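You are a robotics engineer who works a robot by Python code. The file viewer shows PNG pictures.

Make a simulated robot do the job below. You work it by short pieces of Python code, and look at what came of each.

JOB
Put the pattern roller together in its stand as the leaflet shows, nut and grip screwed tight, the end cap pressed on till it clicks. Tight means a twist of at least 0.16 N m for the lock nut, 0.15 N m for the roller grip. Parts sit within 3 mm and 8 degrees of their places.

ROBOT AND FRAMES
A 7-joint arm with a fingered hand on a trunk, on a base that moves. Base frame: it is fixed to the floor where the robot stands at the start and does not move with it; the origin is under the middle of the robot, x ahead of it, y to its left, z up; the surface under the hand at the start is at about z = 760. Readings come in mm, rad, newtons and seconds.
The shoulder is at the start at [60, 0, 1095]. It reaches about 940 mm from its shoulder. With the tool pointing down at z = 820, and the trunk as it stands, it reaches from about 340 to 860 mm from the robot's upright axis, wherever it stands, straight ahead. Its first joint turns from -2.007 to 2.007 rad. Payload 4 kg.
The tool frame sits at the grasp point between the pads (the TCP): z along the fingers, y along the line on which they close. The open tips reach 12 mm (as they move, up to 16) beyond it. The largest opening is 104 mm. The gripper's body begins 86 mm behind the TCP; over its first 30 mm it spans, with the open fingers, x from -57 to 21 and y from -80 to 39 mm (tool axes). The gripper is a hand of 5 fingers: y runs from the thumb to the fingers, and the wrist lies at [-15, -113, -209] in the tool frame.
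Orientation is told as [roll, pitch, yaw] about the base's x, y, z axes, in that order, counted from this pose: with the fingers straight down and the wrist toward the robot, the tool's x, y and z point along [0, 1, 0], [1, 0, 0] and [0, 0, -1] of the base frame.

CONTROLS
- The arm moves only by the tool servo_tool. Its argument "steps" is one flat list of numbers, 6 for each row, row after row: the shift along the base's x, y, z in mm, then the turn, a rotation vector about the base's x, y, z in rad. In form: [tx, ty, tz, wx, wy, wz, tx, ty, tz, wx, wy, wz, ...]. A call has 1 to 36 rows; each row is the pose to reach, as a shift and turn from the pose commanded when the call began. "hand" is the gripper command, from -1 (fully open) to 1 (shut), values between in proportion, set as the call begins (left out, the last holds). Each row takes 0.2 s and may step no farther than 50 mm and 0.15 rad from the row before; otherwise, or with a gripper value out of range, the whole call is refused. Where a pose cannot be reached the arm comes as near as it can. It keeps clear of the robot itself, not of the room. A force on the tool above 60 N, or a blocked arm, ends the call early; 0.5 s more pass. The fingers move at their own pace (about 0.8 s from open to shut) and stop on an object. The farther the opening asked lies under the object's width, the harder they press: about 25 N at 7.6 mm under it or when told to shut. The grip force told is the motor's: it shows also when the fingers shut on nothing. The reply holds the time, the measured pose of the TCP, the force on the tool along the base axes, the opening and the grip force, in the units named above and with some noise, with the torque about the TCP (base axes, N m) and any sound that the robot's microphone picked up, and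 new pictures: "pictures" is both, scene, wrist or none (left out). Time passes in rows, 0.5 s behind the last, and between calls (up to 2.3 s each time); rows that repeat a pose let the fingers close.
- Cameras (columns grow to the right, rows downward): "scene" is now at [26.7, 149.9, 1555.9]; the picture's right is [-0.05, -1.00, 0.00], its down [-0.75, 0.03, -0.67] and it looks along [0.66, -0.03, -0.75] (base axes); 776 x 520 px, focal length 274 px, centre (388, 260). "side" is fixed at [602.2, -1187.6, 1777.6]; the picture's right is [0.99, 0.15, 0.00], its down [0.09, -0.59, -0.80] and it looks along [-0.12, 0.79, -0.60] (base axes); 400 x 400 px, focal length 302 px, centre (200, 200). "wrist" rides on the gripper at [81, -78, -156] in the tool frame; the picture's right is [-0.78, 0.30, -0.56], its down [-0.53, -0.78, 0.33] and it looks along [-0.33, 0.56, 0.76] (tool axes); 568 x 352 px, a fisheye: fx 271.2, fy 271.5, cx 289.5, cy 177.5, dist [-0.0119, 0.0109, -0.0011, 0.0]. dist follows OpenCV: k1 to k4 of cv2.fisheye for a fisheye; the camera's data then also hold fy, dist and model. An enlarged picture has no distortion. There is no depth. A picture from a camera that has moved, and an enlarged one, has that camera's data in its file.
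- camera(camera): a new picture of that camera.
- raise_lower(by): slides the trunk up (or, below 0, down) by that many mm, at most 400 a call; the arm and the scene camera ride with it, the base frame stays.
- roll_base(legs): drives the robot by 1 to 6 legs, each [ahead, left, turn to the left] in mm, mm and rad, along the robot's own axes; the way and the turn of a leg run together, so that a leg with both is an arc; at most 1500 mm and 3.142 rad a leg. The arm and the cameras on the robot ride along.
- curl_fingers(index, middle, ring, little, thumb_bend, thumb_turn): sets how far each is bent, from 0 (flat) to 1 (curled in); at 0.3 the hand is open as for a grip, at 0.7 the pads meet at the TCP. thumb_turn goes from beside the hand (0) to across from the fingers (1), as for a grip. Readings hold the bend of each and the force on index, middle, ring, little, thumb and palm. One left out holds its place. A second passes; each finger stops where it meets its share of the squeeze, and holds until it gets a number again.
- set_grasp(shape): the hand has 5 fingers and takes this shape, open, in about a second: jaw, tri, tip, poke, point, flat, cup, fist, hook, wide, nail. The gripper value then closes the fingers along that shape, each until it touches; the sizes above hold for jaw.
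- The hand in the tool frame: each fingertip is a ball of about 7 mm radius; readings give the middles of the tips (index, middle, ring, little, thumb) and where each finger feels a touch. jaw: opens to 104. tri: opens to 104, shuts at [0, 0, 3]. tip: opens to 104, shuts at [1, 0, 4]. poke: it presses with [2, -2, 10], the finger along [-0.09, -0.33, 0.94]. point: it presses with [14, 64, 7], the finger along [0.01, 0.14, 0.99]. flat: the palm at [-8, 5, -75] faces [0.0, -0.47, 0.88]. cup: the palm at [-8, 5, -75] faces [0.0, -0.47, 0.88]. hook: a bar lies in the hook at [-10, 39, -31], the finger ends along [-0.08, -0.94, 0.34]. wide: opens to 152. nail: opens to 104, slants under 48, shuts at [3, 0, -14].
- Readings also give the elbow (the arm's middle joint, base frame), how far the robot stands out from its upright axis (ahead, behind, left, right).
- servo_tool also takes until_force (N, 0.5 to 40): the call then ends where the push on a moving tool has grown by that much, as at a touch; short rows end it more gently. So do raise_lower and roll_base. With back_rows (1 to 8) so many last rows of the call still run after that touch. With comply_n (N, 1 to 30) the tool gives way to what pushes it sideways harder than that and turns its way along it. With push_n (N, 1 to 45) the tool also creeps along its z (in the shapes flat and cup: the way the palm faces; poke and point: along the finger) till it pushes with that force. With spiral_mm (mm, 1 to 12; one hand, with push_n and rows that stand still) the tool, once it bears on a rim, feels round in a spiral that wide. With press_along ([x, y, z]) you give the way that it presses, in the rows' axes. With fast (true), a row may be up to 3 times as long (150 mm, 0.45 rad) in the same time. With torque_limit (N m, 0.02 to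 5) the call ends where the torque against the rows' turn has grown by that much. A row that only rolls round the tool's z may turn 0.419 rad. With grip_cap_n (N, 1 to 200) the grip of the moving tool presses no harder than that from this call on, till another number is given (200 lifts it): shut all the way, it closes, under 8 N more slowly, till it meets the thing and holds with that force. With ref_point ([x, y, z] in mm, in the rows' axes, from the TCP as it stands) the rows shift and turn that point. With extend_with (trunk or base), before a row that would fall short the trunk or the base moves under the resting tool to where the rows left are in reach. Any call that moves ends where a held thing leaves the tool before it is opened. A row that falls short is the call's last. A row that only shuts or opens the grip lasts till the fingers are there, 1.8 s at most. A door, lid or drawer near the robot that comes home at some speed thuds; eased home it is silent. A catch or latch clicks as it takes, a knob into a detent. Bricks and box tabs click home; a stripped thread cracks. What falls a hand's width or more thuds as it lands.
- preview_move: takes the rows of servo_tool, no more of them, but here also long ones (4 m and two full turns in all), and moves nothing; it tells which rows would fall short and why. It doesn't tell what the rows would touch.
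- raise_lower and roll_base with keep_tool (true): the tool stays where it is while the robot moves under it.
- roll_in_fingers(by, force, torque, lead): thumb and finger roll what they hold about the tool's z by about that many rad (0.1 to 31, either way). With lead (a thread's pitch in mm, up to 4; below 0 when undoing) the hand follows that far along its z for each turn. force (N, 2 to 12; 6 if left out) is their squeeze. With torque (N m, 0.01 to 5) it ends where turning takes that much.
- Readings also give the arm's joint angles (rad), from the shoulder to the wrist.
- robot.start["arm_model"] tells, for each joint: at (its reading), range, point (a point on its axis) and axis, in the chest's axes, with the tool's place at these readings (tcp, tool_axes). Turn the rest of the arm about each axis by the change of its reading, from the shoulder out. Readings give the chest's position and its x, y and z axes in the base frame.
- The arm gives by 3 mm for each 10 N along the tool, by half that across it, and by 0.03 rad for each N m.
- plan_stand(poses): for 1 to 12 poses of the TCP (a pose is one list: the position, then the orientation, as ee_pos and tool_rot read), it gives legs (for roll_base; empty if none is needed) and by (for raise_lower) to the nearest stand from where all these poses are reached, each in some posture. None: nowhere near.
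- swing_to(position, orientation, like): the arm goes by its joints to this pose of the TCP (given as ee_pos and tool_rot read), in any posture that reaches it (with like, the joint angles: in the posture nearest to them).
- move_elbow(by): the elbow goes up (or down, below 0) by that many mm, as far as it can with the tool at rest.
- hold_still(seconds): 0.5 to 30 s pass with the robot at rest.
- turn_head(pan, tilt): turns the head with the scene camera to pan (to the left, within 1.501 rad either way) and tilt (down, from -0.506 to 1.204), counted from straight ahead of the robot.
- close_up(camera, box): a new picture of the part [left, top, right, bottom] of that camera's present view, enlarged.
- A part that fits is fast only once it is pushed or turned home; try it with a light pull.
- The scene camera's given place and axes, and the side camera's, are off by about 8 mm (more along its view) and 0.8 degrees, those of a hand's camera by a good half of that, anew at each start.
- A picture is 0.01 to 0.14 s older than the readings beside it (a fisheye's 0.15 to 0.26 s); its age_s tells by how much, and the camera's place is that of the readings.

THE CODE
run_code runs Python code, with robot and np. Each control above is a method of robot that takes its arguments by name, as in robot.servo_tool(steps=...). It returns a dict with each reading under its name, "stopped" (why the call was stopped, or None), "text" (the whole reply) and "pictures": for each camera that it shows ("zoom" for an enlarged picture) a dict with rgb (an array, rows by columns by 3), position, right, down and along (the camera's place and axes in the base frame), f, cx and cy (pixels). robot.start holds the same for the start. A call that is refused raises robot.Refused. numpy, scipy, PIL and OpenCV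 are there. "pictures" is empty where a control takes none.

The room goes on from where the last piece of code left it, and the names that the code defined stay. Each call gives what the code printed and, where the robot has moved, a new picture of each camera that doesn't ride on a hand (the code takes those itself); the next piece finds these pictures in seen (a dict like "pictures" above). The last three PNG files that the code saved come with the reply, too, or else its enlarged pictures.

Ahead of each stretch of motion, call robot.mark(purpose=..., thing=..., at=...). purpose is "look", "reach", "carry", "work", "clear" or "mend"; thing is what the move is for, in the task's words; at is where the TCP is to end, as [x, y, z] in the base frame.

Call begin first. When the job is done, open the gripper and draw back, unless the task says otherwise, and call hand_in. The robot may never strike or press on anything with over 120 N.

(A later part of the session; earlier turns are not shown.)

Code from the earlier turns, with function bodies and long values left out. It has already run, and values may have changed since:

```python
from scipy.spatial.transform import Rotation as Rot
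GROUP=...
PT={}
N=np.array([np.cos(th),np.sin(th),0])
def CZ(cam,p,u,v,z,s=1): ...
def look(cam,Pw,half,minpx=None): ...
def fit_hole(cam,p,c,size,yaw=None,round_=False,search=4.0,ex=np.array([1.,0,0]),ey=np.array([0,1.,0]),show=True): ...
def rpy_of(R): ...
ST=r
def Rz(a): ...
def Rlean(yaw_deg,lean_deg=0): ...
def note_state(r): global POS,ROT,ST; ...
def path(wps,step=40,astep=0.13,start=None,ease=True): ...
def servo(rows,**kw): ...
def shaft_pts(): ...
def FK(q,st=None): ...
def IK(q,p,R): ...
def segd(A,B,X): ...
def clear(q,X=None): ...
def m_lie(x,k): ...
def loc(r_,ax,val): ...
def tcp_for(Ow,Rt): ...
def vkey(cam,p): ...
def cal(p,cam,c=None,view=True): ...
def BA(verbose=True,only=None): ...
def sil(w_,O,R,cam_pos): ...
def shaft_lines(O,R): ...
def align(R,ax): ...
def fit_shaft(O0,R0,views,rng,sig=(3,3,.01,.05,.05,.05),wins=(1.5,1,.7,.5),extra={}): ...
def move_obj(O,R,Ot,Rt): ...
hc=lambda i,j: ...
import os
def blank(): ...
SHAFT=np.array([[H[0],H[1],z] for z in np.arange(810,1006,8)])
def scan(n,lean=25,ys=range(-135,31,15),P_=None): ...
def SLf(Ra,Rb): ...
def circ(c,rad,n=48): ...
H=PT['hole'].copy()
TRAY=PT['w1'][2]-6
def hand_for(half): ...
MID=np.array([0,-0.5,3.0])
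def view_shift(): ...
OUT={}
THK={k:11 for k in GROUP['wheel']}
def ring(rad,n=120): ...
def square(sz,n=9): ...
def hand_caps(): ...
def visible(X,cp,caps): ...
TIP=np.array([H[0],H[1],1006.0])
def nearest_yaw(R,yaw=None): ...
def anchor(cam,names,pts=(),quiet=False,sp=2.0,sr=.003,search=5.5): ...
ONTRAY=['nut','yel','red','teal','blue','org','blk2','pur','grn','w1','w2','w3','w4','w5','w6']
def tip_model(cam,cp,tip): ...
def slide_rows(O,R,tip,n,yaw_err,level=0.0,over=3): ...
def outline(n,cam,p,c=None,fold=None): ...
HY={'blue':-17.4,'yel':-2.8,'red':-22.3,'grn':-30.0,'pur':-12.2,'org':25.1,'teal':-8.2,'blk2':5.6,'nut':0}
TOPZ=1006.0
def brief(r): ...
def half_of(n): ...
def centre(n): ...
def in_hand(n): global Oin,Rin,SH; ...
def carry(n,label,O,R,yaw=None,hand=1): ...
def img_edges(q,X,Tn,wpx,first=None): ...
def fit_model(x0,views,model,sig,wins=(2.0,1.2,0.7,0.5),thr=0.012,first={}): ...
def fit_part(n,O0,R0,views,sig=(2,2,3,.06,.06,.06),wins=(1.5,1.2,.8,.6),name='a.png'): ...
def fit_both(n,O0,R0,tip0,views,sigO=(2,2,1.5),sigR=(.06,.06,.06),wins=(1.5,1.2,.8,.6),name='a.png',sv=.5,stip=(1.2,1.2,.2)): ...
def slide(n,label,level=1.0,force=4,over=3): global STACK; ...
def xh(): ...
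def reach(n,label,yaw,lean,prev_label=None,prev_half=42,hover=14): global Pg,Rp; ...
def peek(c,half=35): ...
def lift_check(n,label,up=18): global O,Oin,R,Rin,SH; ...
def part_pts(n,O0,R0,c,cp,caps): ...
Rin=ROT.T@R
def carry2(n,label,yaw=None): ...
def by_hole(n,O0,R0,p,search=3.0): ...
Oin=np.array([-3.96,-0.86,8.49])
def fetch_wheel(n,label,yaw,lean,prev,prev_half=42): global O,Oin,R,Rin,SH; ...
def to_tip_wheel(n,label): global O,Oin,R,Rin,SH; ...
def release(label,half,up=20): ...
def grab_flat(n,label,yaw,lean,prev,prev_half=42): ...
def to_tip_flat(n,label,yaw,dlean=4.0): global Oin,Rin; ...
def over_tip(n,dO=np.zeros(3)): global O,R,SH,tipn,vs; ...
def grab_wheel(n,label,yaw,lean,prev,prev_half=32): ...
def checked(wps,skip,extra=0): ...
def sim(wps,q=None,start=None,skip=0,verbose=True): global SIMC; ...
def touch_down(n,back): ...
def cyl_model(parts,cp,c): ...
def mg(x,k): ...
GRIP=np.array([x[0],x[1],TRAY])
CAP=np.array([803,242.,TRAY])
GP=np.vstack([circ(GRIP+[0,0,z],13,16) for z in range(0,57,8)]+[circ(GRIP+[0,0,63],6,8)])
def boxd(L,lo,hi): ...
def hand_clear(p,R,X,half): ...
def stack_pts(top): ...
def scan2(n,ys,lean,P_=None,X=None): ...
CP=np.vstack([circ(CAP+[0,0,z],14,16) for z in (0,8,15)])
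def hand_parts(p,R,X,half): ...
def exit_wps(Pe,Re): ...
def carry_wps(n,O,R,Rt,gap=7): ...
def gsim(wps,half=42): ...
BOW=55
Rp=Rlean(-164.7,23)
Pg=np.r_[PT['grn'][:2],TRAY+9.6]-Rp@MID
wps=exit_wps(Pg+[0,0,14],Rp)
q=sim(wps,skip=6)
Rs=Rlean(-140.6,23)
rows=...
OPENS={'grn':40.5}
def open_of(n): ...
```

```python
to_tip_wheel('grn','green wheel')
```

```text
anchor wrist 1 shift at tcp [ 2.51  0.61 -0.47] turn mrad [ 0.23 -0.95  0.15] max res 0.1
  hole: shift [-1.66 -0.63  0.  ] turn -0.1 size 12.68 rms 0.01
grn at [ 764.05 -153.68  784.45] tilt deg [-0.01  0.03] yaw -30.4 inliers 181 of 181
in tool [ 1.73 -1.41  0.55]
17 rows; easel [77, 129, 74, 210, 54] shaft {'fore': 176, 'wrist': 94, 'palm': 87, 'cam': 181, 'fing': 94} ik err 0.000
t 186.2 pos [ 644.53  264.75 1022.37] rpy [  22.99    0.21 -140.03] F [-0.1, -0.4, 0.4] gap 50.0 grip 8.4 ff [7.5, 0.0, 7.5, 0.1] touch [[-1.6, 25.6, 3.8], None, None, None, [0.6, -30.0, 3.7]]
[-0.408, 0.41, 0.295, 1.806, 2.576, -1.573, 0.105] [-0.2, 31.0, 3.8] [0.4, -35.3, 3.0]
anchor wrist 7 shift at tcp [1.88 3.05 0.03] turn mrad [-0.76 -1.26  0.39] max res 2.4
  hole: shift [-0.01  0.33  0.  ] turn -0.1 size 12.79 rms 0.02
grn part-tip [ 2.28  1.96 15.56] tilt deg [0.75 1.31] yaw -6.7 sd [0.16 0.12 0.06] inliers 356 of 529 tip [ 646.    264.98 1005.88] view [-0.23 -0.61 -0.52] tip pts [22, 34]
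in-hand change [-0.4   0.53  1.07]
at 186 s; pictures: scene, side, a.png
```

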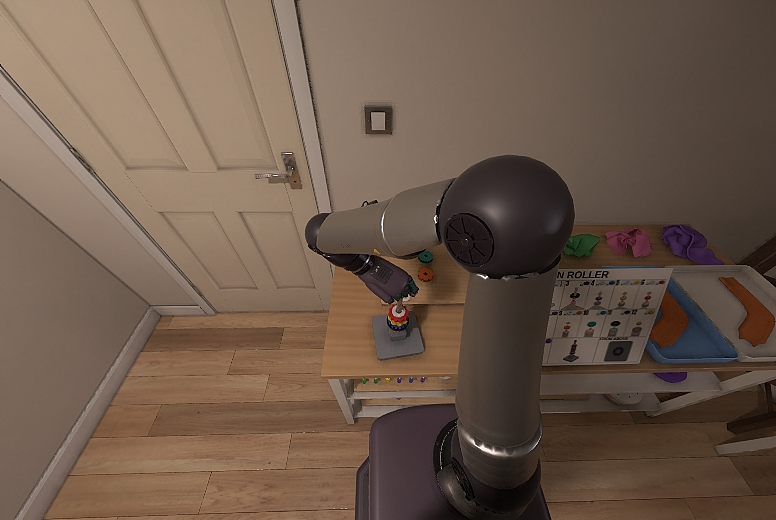

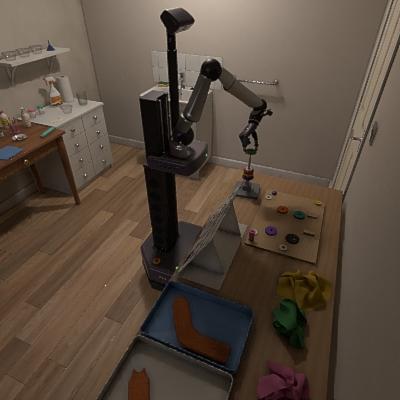

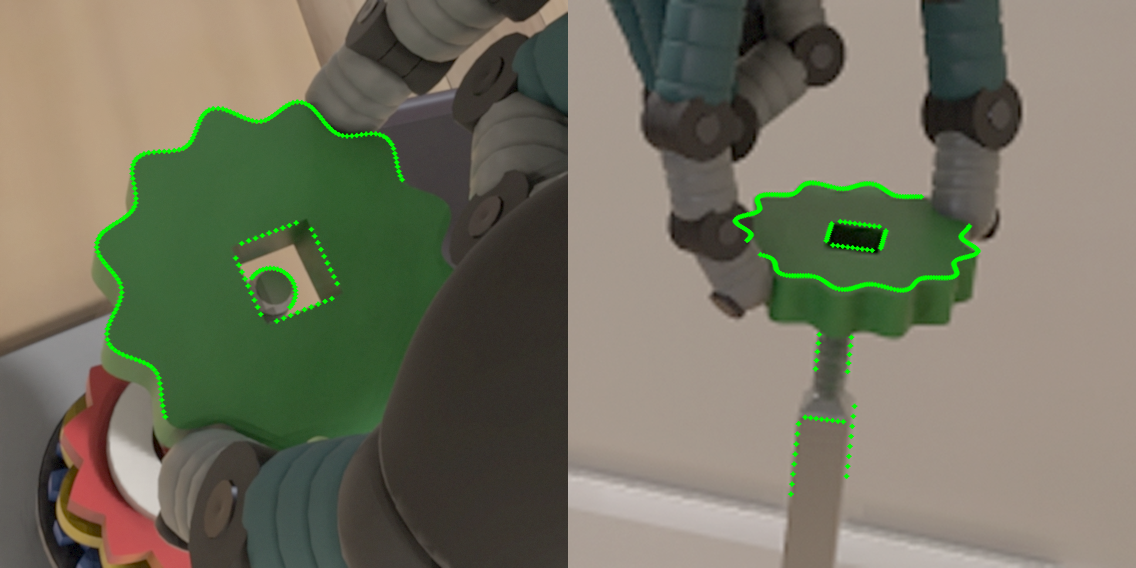

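```python
e=slide('grn','green wheel'); assert abs(e)<2.5
os.replace('a.png','b.png')
STACK=923.3; BOW=40
grab_flat('w5','fourth washer',-128,24,'green wheel')
```

```text
t 191.8 pos [641.37 262.44 923.43] rpy [  22.64    1.78 -139.48] F [-0.1, -0.4, 1.7] gap 49.6 grip 8.1 ff [7.7, 0.1, 7.8, 0.1] touch [[0.2, 26.0, 3.7], None, None, None, [1.1, -28.8, 3.5]]
    stopped in row 15: the force on the tool changed by as much as was asked; the commanded pose now lies on the row's line, as far along as the tool got
down 98.9 of 98.1 [-0.419, 0.592, 0.279, 1.894, 2.512, -1.332, 0.253]
20 rows; easel [65, 130, 88, 239, 75] shaft {'fore': 137, 'wrist': 41, 'cam': 107, 'palm': 150, 'fing': 171} ik err 0.000
t 193.7 pos [642.26 263.97 942.97] rpy [  22.53    1.84 -139.52] F [-0.5, -0.3, 0.4] gap 70.4 grip 0.1 ff [0.0, 0.1, 0.0, 0.1] touch None
t 198.6 pos [ 821.88 -180.35  798.26] rpy [  23.86   -0.13 -128.06] F [-0.4, 0.2, 0.8] gap 46.3 grip 0.0 ff [0.0, 0.0, 0.0, 0.0] touch None
easel 64 shaft 200 [0.241, 1.227, 0.005, 1.054, 2.135, -0.887, -0.562]
anchor wrist 2 shift at tcp [ 2.21 -0.06 -1.22] turn mrad [-0.02 -0.94 -1.78] max res 0.2
w5 moved [ 0.02 -0.02  0.  ] yaw 0.0 offset [ -0.55   1.62 -16.79]
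t 201.0 pos [ 823.59 -179.01  786.46] rpy [  23.97   -0.09 -128.07] F [0.6, 0.0, 0.2] gap 46.0 grip 0.0 ff [0.1, 0.1, 0.1, 0.0] touch None
    a touch in row 7; it went on from row 9
t 202.9 pos [ 823.49 -179.12  787.43] rpy [  23.98   -0.12 -128.16] F [-0.8, 0.4, 2.4] gap 24.1 grip 7.1 ff [3.1, 0.0, 3.0, 0.0] touch [[-3.0, 16.9, 10.2], None, None, None, [-3.3, -16.0, 9.6]]
[ 1.4 17.1  2.6] [  0.9 -14.7   2.8]
at 203 s; pictures: scene, side, b.png, a.png
```

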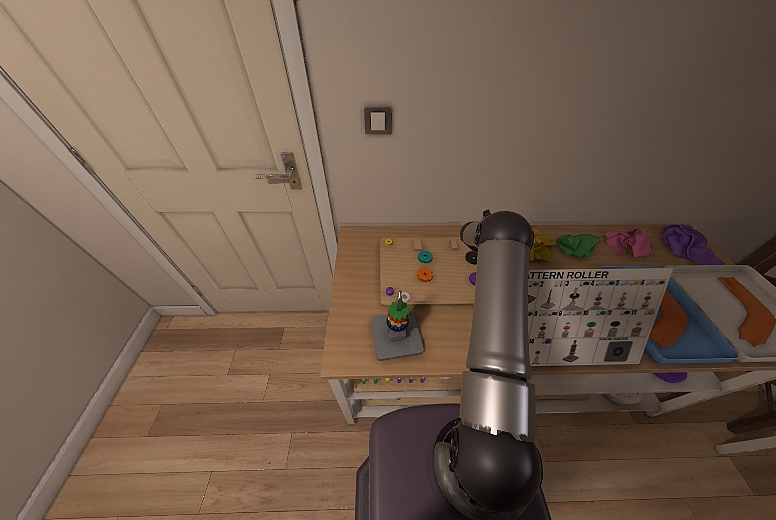

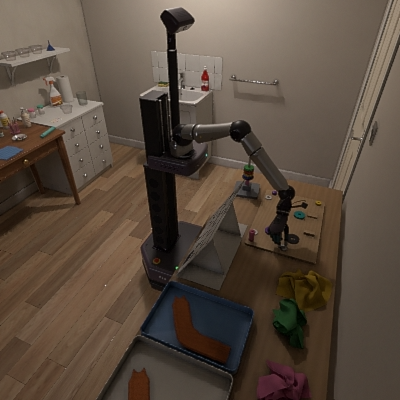

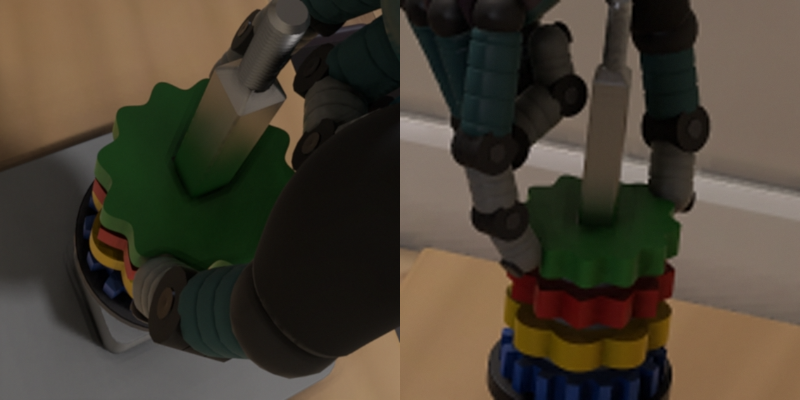

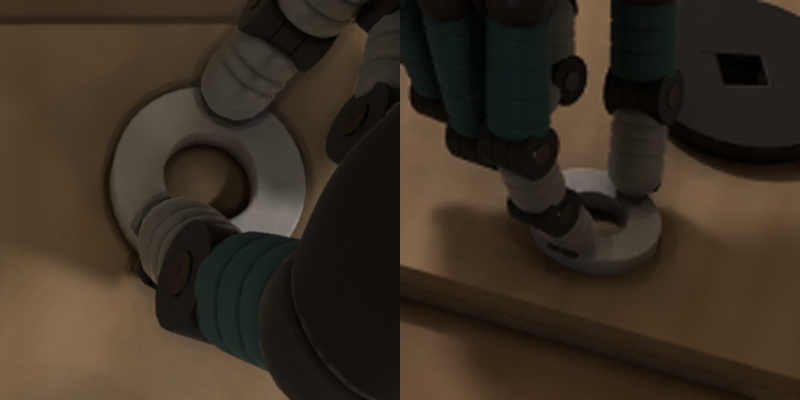

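```python
robot.mark(purpose='carry',thing='fourth washer',at=(POS+[0,0,12]).round().tolist())
r=servo([[0,0,z,0,0,0] for z in (2,6,12)],hand=1); print(r['fingertips'][0],r['fingertips'][4]); peek(POS-[0,0,10],28)
```

```text
t 204.2 pos [ 823.43 -177.77  798.03] rpy [  23.9    -0.05 -128.06] F [-0.2, -0.9, -0.1] gap 23.1 grip 3.9 ff [0.5, 0.0, 0.4, 0.1] touch [[-3.7, 16.4, 10.3], None, None, None, [-4.6, -16.5, 9.4]]
[1.4, 17.1, 2.6] [0.9, -14.7, 2.8]
at 204 s; pictures: scene, side, a.png
```

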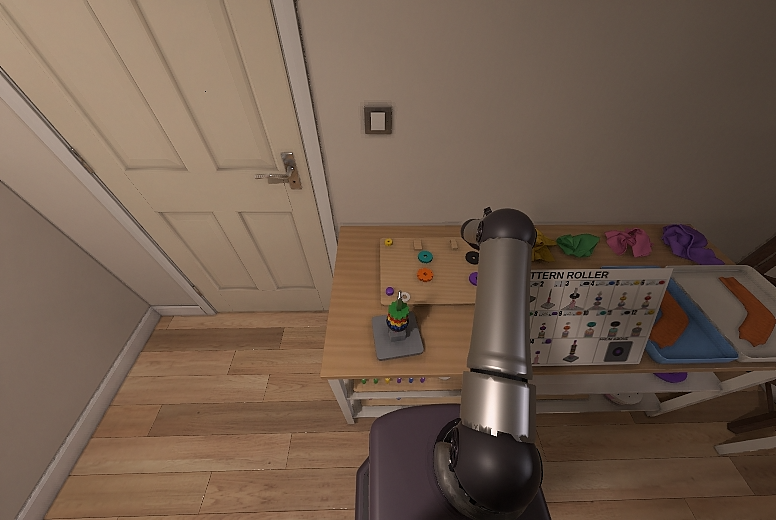

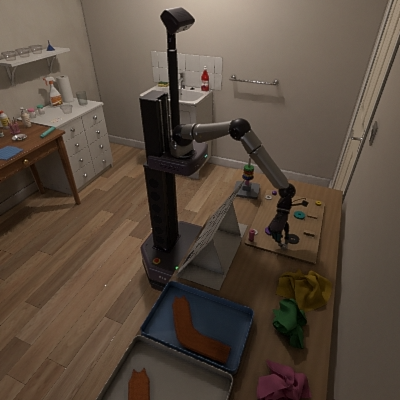

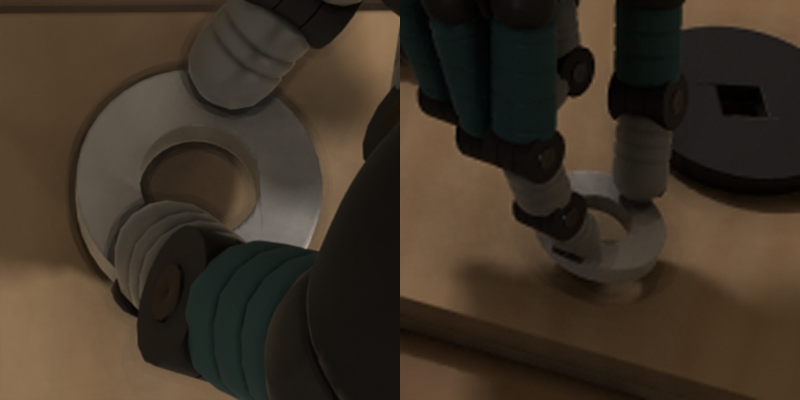

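```python
def to_tip_flat(n,label,yaw,dlean=4.0):
    global Oin,Rin
    if n in ONTRAY: ONTRAY.remove(n)
    f=np.array(ST['fingertips']); ln=np.degrees(rpy_of(ROT)[0]); y0=np.degrees(rpy_of(ROT)[2]); a=np.radians(ln)
    Oin=np.array([-8.5*np.sin(a),f[[0,4],1].mean()+0.7,1.3+8.5*np.cos(a)]); Rin=Rlean(y0,ln+dlean).T@Rz(np.radians(HY[n]))
    Rt=Rlean(yaw,ln+dlean)@Rin if yaw is not None else nearest_yaw(Rz(np.radians(HY[n])))
    wps=carry_wps(n,POS+ROT@Oin+np.array([1.4,1.8,-1.5]),ROT@Rin,Rt,gap=6); rows=checked(wps,-5,1)
    if POS[2]<792: rows=np.vstack([[0,0,2,0,0,0],[0,0,7,0,0,0],rows])
    robot.mark(purpose='carry',thing=label,at=wps[-1][0].round().tolist())
    r=servo(rows); print(r['joint angles'],r['fingertips'][0],r['fingertips'][4])
    over_tip(n)
to_tip_flat('w5','fourth washer',-106)
```

```text
17 rows; easel [76, 117, 78, 226, 67] shaft {'fore': 147, 'wrist': 91, 'palm': 100, 'cam': 187, 'fing': 101} ik err 0.000
t 209.0 pos [ 643.84  265.12 1028.98] rpy [  27.81   -0.04 -106.02] F [0.7, 0.5, -0.2] gap 20.5 grip 3.8 ff [0.4, 0.0, 0.6, 0.0] touch [[-4.5, 16.3, 10.1], None, None, None, [-5.5, -16.2, 12.3]]
[-0.368, 0.197, 0.422, 2.112, 2.262, -1.276, -0.113] [-0.2, 17.1, 3.5] [0.0, -15.2, 3.1]
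anchor wrist 6 shift at tcp [2.16 2.98 0.69] turn mrad [ 0.45 -1.66  1.47] max res 0.2
  coarse shift [0.2 0.2]
w5 part-tip [ 1.28  1.07 13.4 ] tilt deg [ 5.1  -1.24] yaw 22.2 sd [0.45 0.35 0.57] inliers 143 of 190 tip [ 645.8   264.8  1005.99] view [0.09 0.14 0.27] tip pts [0, 40]
in-hand change [ 0.1  -0.06  0.8 ]
at 209 s; pictures: scene, side, a.png
```

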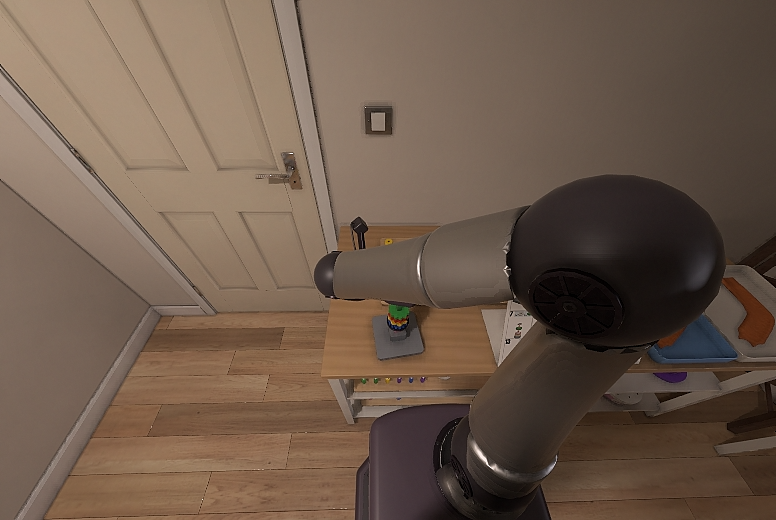

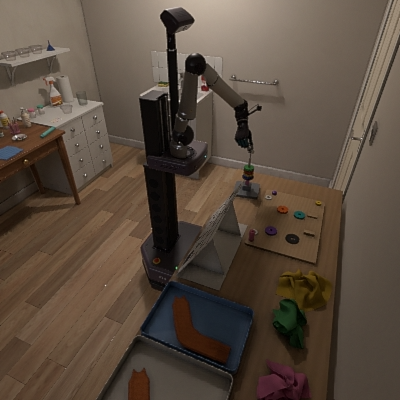

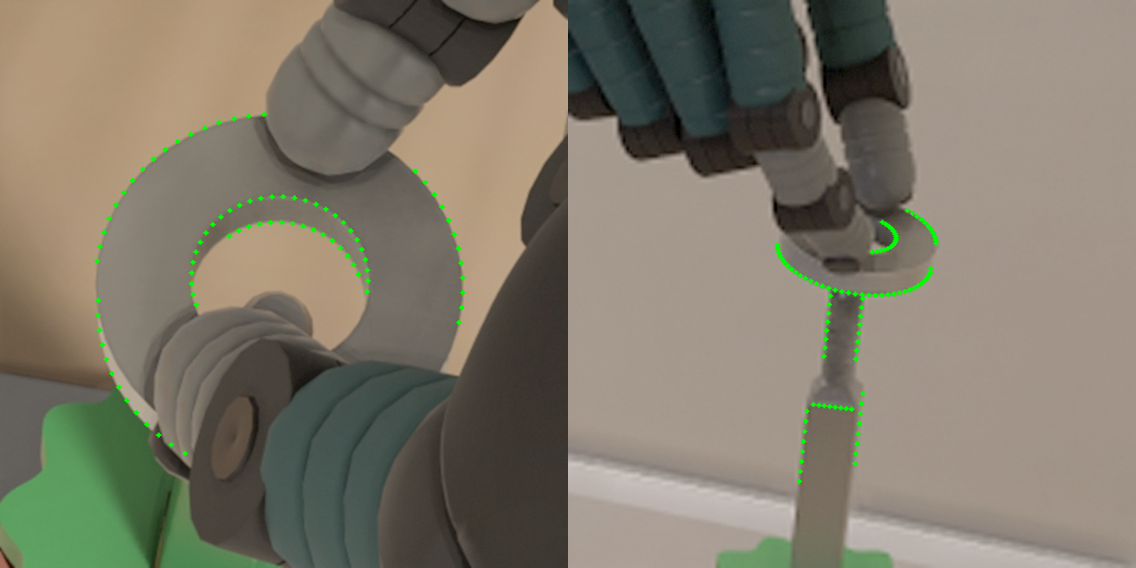

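```python
e=slide('w5','fourth washer',force=3,level=0.8); assert abs(e)<2.5
os.replace('a.png','b.png')
STACK=929.3; BOW=45
grab_wheel('pur','purple wheel',-107,23,'fourth washer')
```

```text
t 214.1 pos [642.75 262.46 937.64] rpy [  32.22   -0.16 -106.01] F [0.0, 0.3, 0.2] gap 22.8 grip 5.3 ff [1.7, 0.1, 2.2, 0.0] touch [[-4.9, 17.7, 10.1], None, None, None, [-4.4, -16.1, 9.3]]
    stopped in row 14: the force on the tool changed by as much as was asked; the commanded pose now lies on the row's line, as far along as the tool got
down 91.3 of 90.1 [-0.466, 0.449, 0.358, 2.211, 2.035, -1.148, 0.298]
17 rows; easel [69, 73, 70, 164, 65] shaft {'fore': 136, 'wrist': 57, 'cam': 121, 'palm': 137, 'fing': 170} ik err 0.000
t 216.1 pos [643.39 263.15 957.11] rpy [  32.33   -0.32 -105.78] F [0.6, 0.1, -0.2] gap 49.2 grip 0.0 ff [0.0, 0.1, 0.1, 0.0] touch None
t 220.7 pos [769.15 -76.93 798.91] rpy [  23.09    0.4  -107.04] F [0.8, 0.9, -0.2] gap 70.4 grip 0.0 ff [0.0, 0.0, 0.0, 0.0] touch None
easel 65 shaft 143 [0.106, 0.977, -0.089, 1.649, 1.691, -0.532, -0.208]
anchor wrist 2 shift at tcp [ 2.2   0.41 -0.66] turn mrad [ 0.42 -0.54  1.09] max res 0.1
pur moved [-0.01  0.01  0.  ] yaw -11.0 offset [  0.05  -0.53 -12.6 ]
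t 223.0 pos [770.12 -78.77 784.33] rpy [  23.21    0.51 -106.93] F [-0.5, -0.2, -0.4] gap 70.5 grip 0.1 ff [0.1, 0.1, 0.1, 0.0] touch None
    a touch in row 8; it went on from row 9
t 224.9 pos [770.08 -78.78 784.57] rpy [  23.22    0.47 -106.94] F [0.4, -0.7, 1.1] gap 49.3 grip 8.0 ff [8.5, 0.0, 7.9, 0.1] touch [[-0.4, 27.0, 4.8], None, None, None, [-0.9, -28.9, 2.9]]
[ 0.6 31.   4. ] [ -0.5 -35.2   3. ]
at 225 s; pictures: scene, side, b.png, a.png
```

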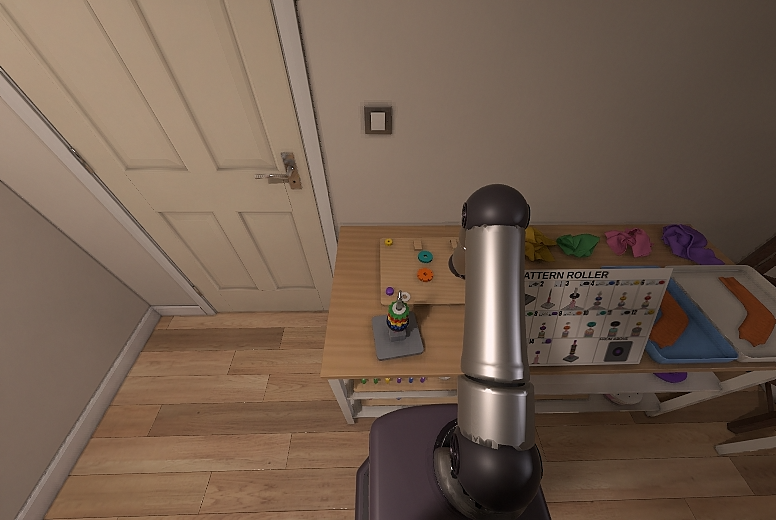

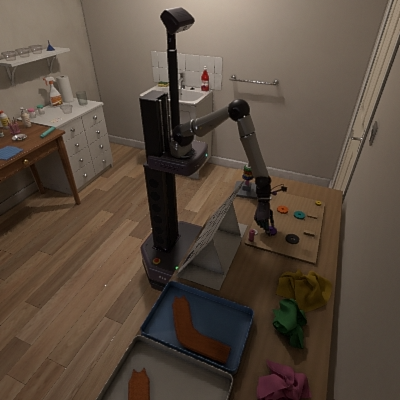

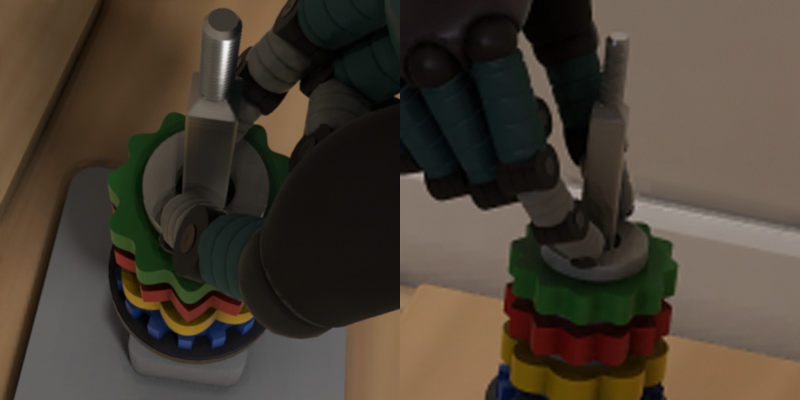

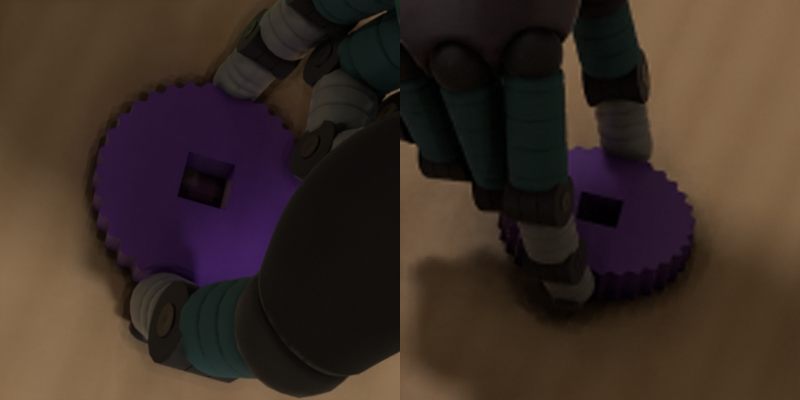

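```python
SH=anchor('wrist',[k for k in ONTRAY if k!='pur']); pp=look('wrist',PT['pur'],40)
m=fit_hole('wrist',pp,PT['pur'],12.7,search=5); print(m['c'],np.degrees(m['yaw']),m['size'],m['rms']); HY['pur']=np.degrees(m['yaw'])
q=cal(pp,'wrist'); a=np.radians(np.arange(-80,50,0.5)); nr=np.c_[np.cos(a),np.sin(a),0*a]
Xp=m['c']+27.7*nr; e,nn,wt=img_edges(q,Xp,np.c_[-nr[:,1],nr[:,0],0*a],12,np.ones(len(a),bool))
rad=np.array([np.linalg.norm(CZ('wrist',pp,u,v,m['c'][2])-m['c']) for u,v in e])
best=max(range(24,52,4),key=lambda k:abs(((rad-np.median(rad))*np.exp(1j*k*a)).mean())); print(best,np.percentile(rad,[5,50,95]))
k=best; ph=(a-m['yaw'])%(2*np.pi/k); bins=np.linspace(0,2*np.pi/k,9); prof=[np.median(rad[(ph>=bins[i])&(ph<bins[i+1])]) for i in range(8)]; print(np.round(prof,2))
aa=(np.arange(8*k)+.5)*2*np.pi/k/8; rr=np.tile(prof,k); ct=np.c_[rr*np.cos(aa),rr*np.sin(aa),0*aa]; tg=np.roll(ct,-1,0)-np.roll(ct,1,0); tg/=np.linalg.norm(tg,axis=1)[:,None]
OUT['pur']=(ct,tg)
to_tip_wheel('pur','purple wheel')
```

```text
anchor wrist 1 shift at tcp [ 1.55  2.24 -0.88] turn mrad [ 0.99 -0.48  0.61] max res 0.1
[772.71 -76.44 782.16] -11.337803454694889 12.654387862535987 0.01756306907744465
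32 [26.99 27.84 28.67]
[28.54 28.06 27.34 27.01 27.1  27.66 28.3  28.56]
anchor wrist 1 shift at tcp [ 1.56  2.25 -0.88] turn mrad [ 0.99 -0.49  0.61] max res 0.1
  hole: shift [-0.96 -1.47  0.  ] turn 0.1 size 12.65 rms 0.02
pur at [772.7  -76.32 782.4 ] tilt deg [-0.2  -0.38] yaw -11.2 inliers 154 of 161
in tool [ 0.36 -0.5   1.56]
15 rows; easel [66, 78, 66, 160, 60] shaft {'fore': 129, 'wrist': 90, 'palm': 97, 'cam': 182, 'fing': 91} ik err 0.000
t 229.4 pos [ 644.14  265.65 1022.4 ] rpy [  23.16    0.38 -101.97] F [0.5, 0.4, -1.0] gap 49.2 grip 7.6 ff [7.7, 0.1, 7.7, 0.0] touch [[0.4, 25.8, 4.1], None, None, None, [-0.5, -29.2, 2.5]]
[-0.318, 0.187, 0.44, 2.112, 2.29, -1.239, -0.253] [0.6, 31.0, 4.0] [-0.5, -35.2, 3.0]
anchor wrist 5 shift at tcp [1.69 2.23 1.84] turn mrad [-0.7  -0.55  0.06] max res 0.3
  hole: shift [ 0.29 -0.08 -0.  ] turn -1.3 size 12.85 rms 0.03
pur part-tip [ 1.26  2.37 16.56] tilt deg [0.01 0.28] yaw -6.9 sd [0.09 0.13 0.06] inliers 351 of 382 tip [ 645.69  265.05 1005.85] view [-0.08 -0.34  0.29] tip pts [23, 32]
in-hand change [0.   0.74 0.58]
at 229 s; pictures: scene, side, a.png
```

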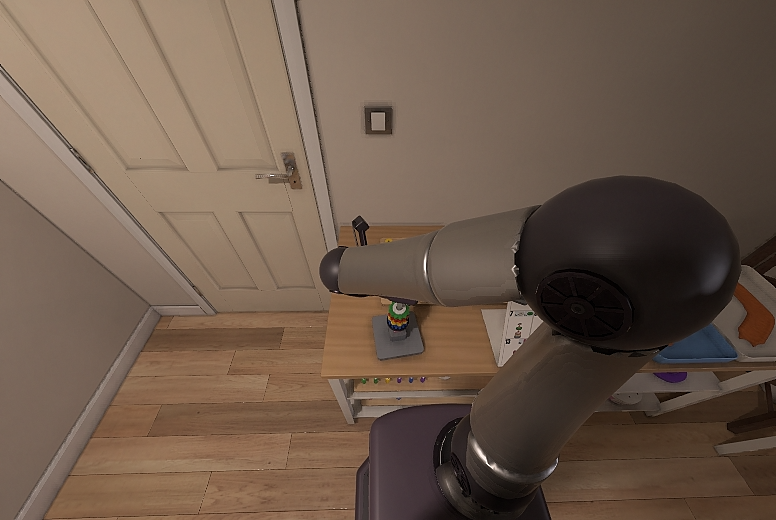

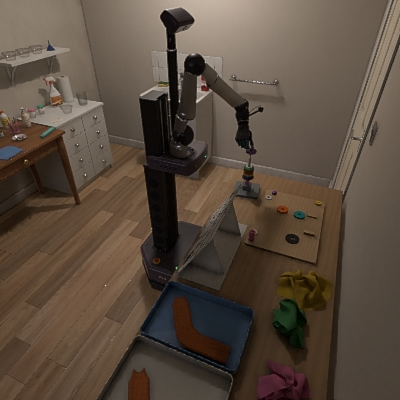

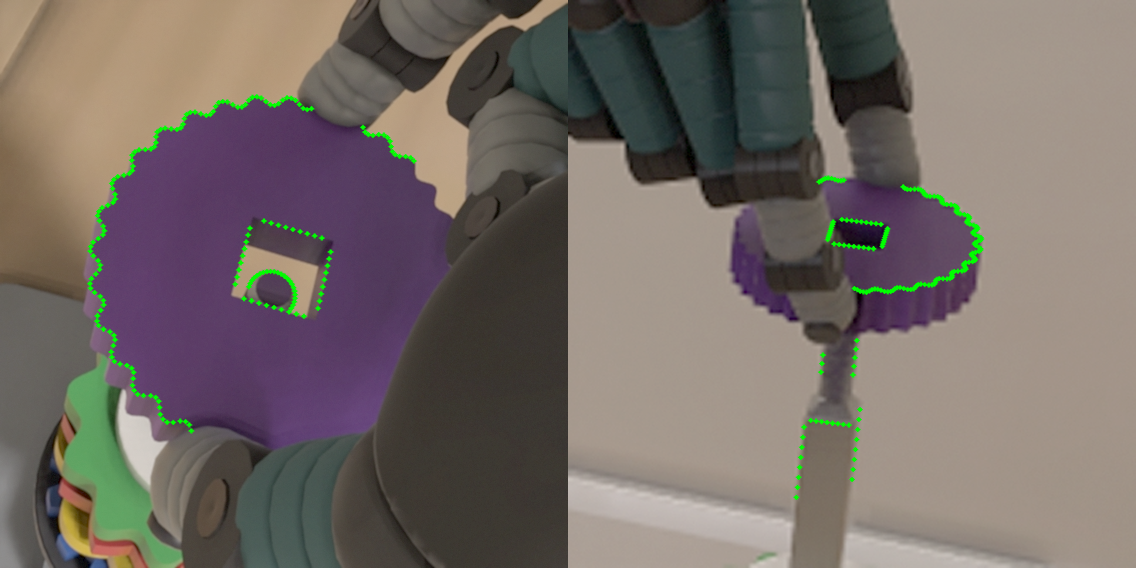

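```python
e=slide('pur','purple wheel'); assert abs(e)<2.5
STACK=940.3
BOW=70
for y,l in [(-175,26),(-185,26),(-195,26),(-205,26)]:
    Rp=Rlean(y,l); Pg=np.r_[PT['w4'][:2],TRAY+9.6]-Rp@MID; wps=exit_wps(Pg,Rp); q=sim(wps,skip=6); print(y,l,q,FK(q)[2][3],FK(q)[2][5]); gsim(wps,30)
    print(robot.preview_move(steps=path(wps).ravel().tolist())['text'].split('\n')[0])
```

```text
t 233.9 pos [642.   263.12 940.56] rpy [  23.11    0.57 -100.71] F [-0.8, 0.8, 1.3] gap 49.2 grip 8.1 ff [8.2, 0.0, 8.2, 0.1] touch [[0.1, 26.1, 3.5], None, None, None, [0.7, -29.7, 3.1]]
down 81.8 of 82.1 [-0.358, 0.398, 0.401, 2.19, 2.107, -1.094, 0.007]
19 rows; easel [76, 106, 42, 142, 7] shaft {'fore': 151, 'wrist': 54, 'cam': 122, 'palm': 102, 'fing': 114} ik err 0.000
-175 26 [ 0.18  1.18  0.01  1.23  2.46 -1.27  0.05] [ 581.18  111.65 1226.7 ] [794.46  19.53 964.85]
grip clearance 21
every row is in reach
20 rows; easel [72, 116, 51, 145, 18] shaft {'fore': 151, 'wrist': 54, 'cam': 123, 'palm': 96, 'fing': 105} ik err 0.000
-185 26 [ 0.2   1.24  0.01  1.11  2.56 -1.39  0.09] [ 584.72  103.43 1209.13] [813.03  -0.17 964.85]
grip clearance 27
every row is in reach
21 rows; easel [65, 121, 59, 146, 28] shaft {'fore': 151, 'wrist': 54, 'cam': 123, 'palm': 92, 'fing': 98} ik err 0.000
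-195 26 [ 0.22  1.29  0.01  0.98  2.66 -1.51  0.15] [ 586.88   94.14 1190.17] [827.91 -22.79 964.85]
grip clearance 32
every row is in reach
22 rows; easel [54, 125, 66, 144, 38] shaft {'fore': 151, 'wrist': 54, 'cam': 123, 'palm': 88, 'fing': 92} ik err 0.000
-205 26 [ 0.25  1.35  0.01  0.84  2.75 -1.62  0.23] [ 587.32   83.82 1170.02] [838.63 -47.65 964.85]
grip clearance 33
every row is in reach
at 234 s; pictures: scene, side, a.png
```

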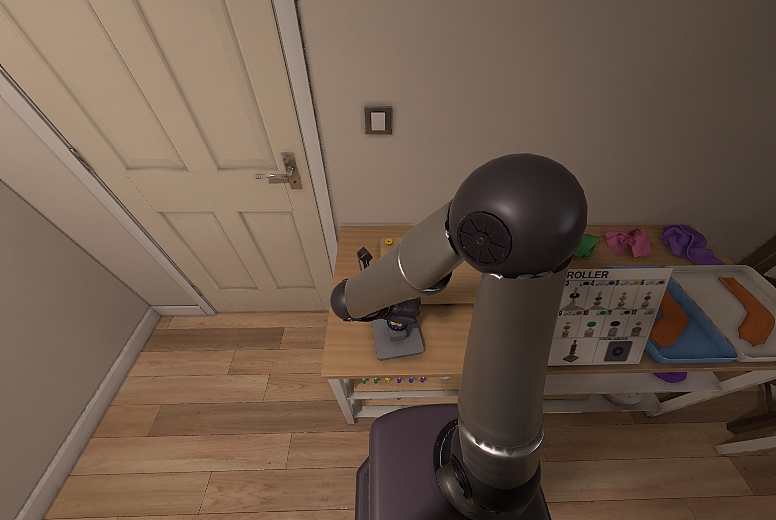

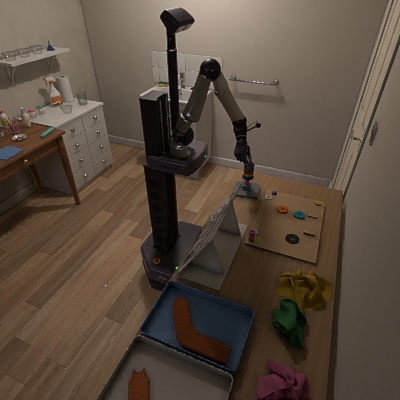

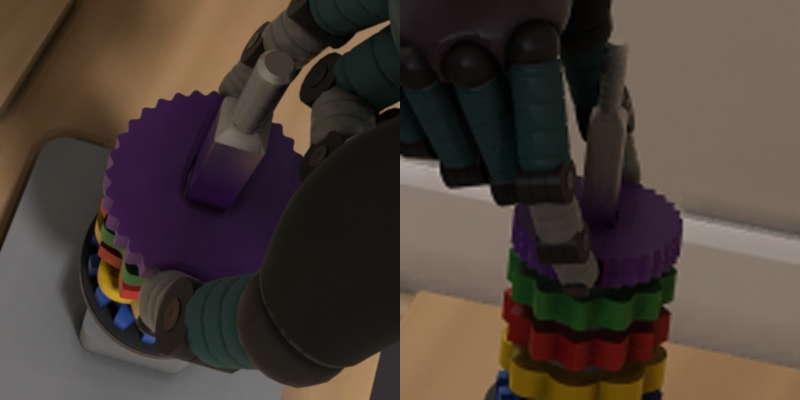

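```python
grab_flat('w4','fifth washer',-190,26,'purple wheel')
```

```text
20 rows; easel [74, 119, 57, 141, 23] shaft {'fore': 151, 'wrist': 54, 'cam': 123, 'palm': 116, 'fing': 127} ik err 0.000
t 235.7 pos [642.64 263.15 958.92] rpy [  23.11    0.58 -100.86] F [0.1, 0.3, -0.1] gap 70.8 grip 0.0 ff [0.1, 0.0, 0.1, 0.1] touch None
t 240.6 pos [689.39 -96.72 798.63] rpy [ 25.68  -0.19 170.24] F [0.2, 0.2, -0.2] gap 44.3 grip 0.0 ff [0.0, 0.0, 0.0, 0.0] touch None
easel 21 shaft 197 [0.272, 1.236, 0.122, 1.065, 2.512, -1.489, 0.154]
anchor wrist 1 shift at tcp [ 3.11 -0.14 -1.4 ] turn mrad [-0.15 -1.29 -0.07] max res 0.1
w4 moved [0.01 0.04 0.  ] yaw 0.0 offset [ -1.4    1.63 -16.48]
t 243.4 pos [688.77 -94.58 784.81] rpy [ 25.59  -0.24 170.34] F [0.2, 0.5, 0.3] gap 44.5 grip 0.0 ff [0.0, 0.0, 0.1, 0.0] touch None
    a touch in row 7; it went on from row 9
t 245.3 pos [689.01 -95.08 786.1 ] rpy [ 25.71  -0.17 170.34] F [0.1, 0.1, 3.5] gap 22.5 grip 8.7 ff [6.7, 0.1, 6.3, 0.0] touch [[-3.7, 13.3, 10.4], None, None, None, [-0.9, -19.9, 10.2]]
[ 1.1 15.   3. ] [  1.1 -19.4   2. ]
at 245 s; pictures: scene, side, a.png
```

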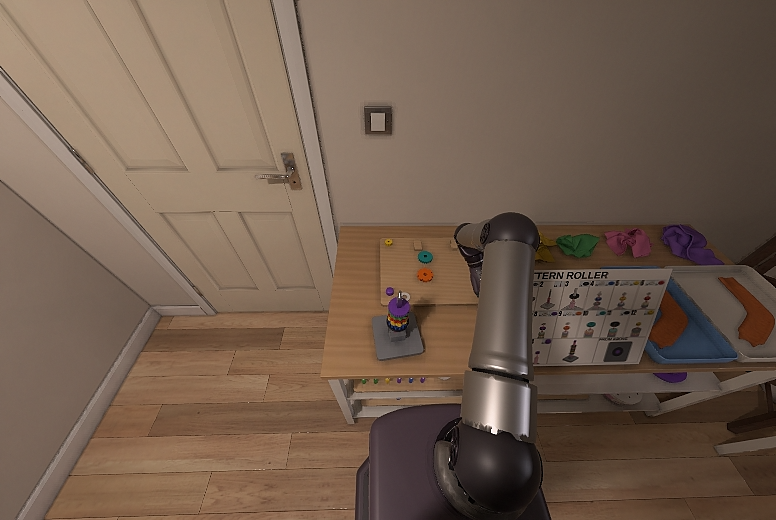

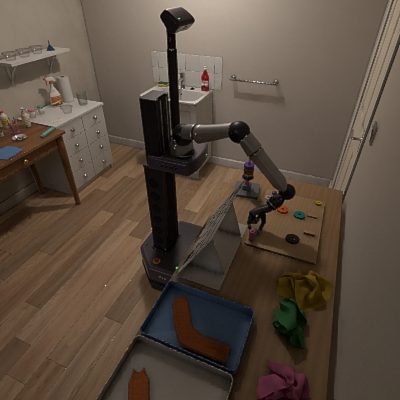

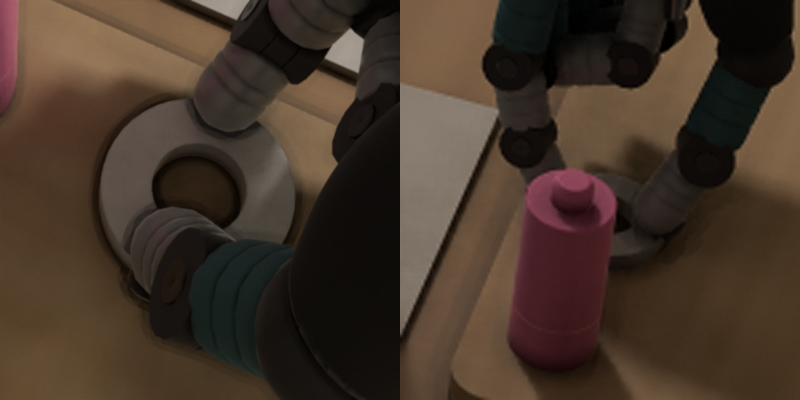

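```python
to_tip_flat('w4','fifth washer',-106)
```

```text
17 rows; easel [69, 111, 57, 138, 23] shaft {'fore': 149, 'wrist': 87, 'palm': 89, 'cam': 186, 'fing': 102} ik err 0.000
t 250.9 pos [ 646.62  262.31 1029.2 ] rpy [  29.67    0.3  -106.51] F [-0.1, -0.6, -0.8] gap 19.2 grip 4.2 ff [0.7, 0.0, 0.9, 0.1] touch [[-5.4, 14.1, 9.3], None, None, None, [-4.4, -20.0, 11.9]]
[-0.227, 0.215, 0.578, 2.126, 2.215, -1.295, -0.049] [1.2, 12.9, 4.4] [0.2, -18.4, 3.0]
anchor wrist 5 shift at tcp [1.12 3.24 1.19] turn mrad [-0.57  1.69 -1.13] max res 0.8
  coarse shift [1.  0.6]
w4 part-tip [ 4.15  1.53 13.14] tilt deg [-2.89  2.13] yaw 83.1 sd [0.37 0.38 0.57] inliers 151 of 191 tip [ 645.68  264.79 1005.9 ] view [-0.09 -0.44 -0.26] tip pts [9, 40]
in-hand change [-0.39  0.23  1.79]
at 251 s; pictures: scene, side, a.png
```

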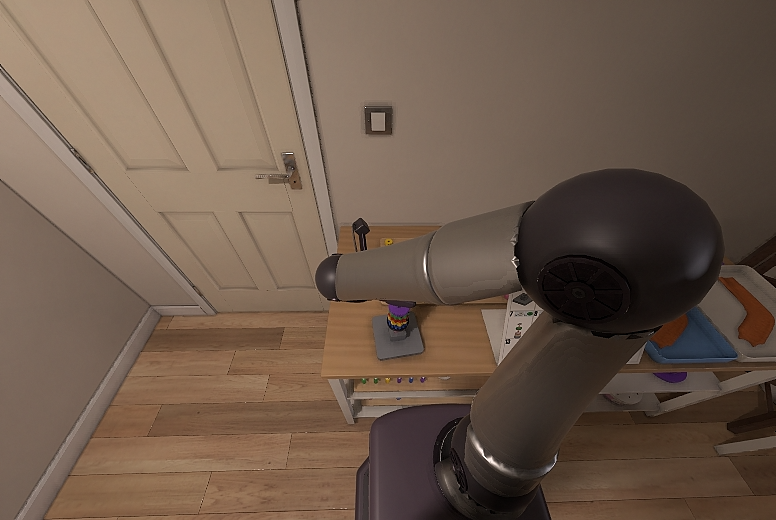

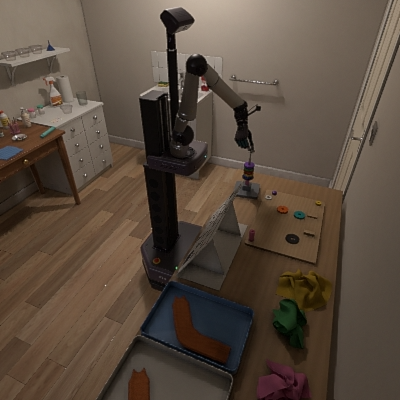

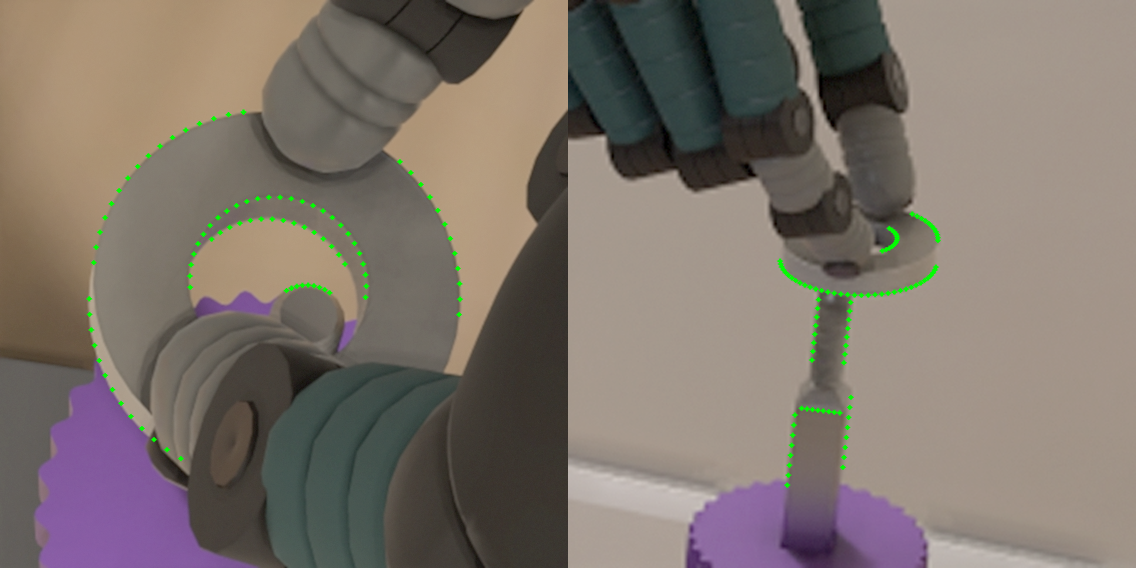

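```python
e=slide('w4','fifth washer',force=3,level=0.9); assert abs(e)<2.5
os.replace('a.png','b.png')
STACK=946.3; BOW=0
grab_wheel('org','orange wheel',-42,22,'fifth washer')
```

```text
t 255.3 pos [642.29 259.47 956.15] rpy [  26.81    1.24 -106.51] F [0.0, 0.4, 0.0] gap 21.3 grip 4.2 ff [1.7, 0.1, 1.6, 0.1] touch [[-4.3, 13.1, 9.6], None, None, None, [-5.2, -20.2, 11.4]]
    stopped in row 13: the force on the tool changed by as much as was asked; the commanded pose now lies on the row's line, as far along as the tool got
down 73.0 of 72.7 [-0.257, 0.4, 0.536, 2.176, 2.11, -1.189, 0.122]
16 rows; easel [72, 103, 139, 227, 142] shaft {'fore': 108, 'wrist': 64, 'cam': 135, 'palm': 95, 'fing': 90} ik err 0.000
t 257.4 pos [642.65 260.88 974.86] rpy [  26.72    1.23 -106.47] F [-0.3, -0.7, -0.5] gap 47.8 grip 0.2 ff [0.0, 0.0, 0.0, 0.0] touch None
t 261.8 pos [837.54  96.23 796.75] rpy [ 21.97   0.17 -42.  ] F [-0.3, 0.8, 0.3] gap 72.0 grip 0.0 ff [0.1, 0.0, 0.1, 0.0] touch None
easel 68 shaft 115 [0.508, 1.03, 0.529, 1.772, 0.581, -0.394, -0.389]
anchor wrist 3 shift at tcp [ 0.55  0.24 -0.34] turn mrad [ 0.04 -0.2  -0.74] max res 0.1
org moved [-0.   -0.02  0.  ] yaw 25.1 offset [  0.34   0.07 -10.46]
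t 264.1 pos [837.57  97.94 784.25] rpy [ 22.04   0.16 -42.05] F [1.2, 0.3, 0.7] gap 56.1 grip 6.9 ff [1.4, 0.0, 2.0, 0.0] touch [[-0.1, 29.0, 5.7], None, None, None, [-2.1, -30.7, 6.0]]
    stopped in row 9: the force on the tool changed by as much as was asked; the commanded pose now lies on the row's line, as far along as the tool got
t 264.9 pos [837.58  97.85 784.25] rpy [ 22.03   0.16 -42.04] F [0.3, -0.2, -0.4] gap 50.6 grip 8.1 ff [7.0, 0.1, 7.4, 0.0] touch [[-0.3, 27.3, 4.3], None, None, None, [-0.7, -27.9, 2.5]]
[-0.1 32.9  4.1] [  0.7 -32.8   3. ]
at 265 s; pictures: scene, side, b.png, a.png
```

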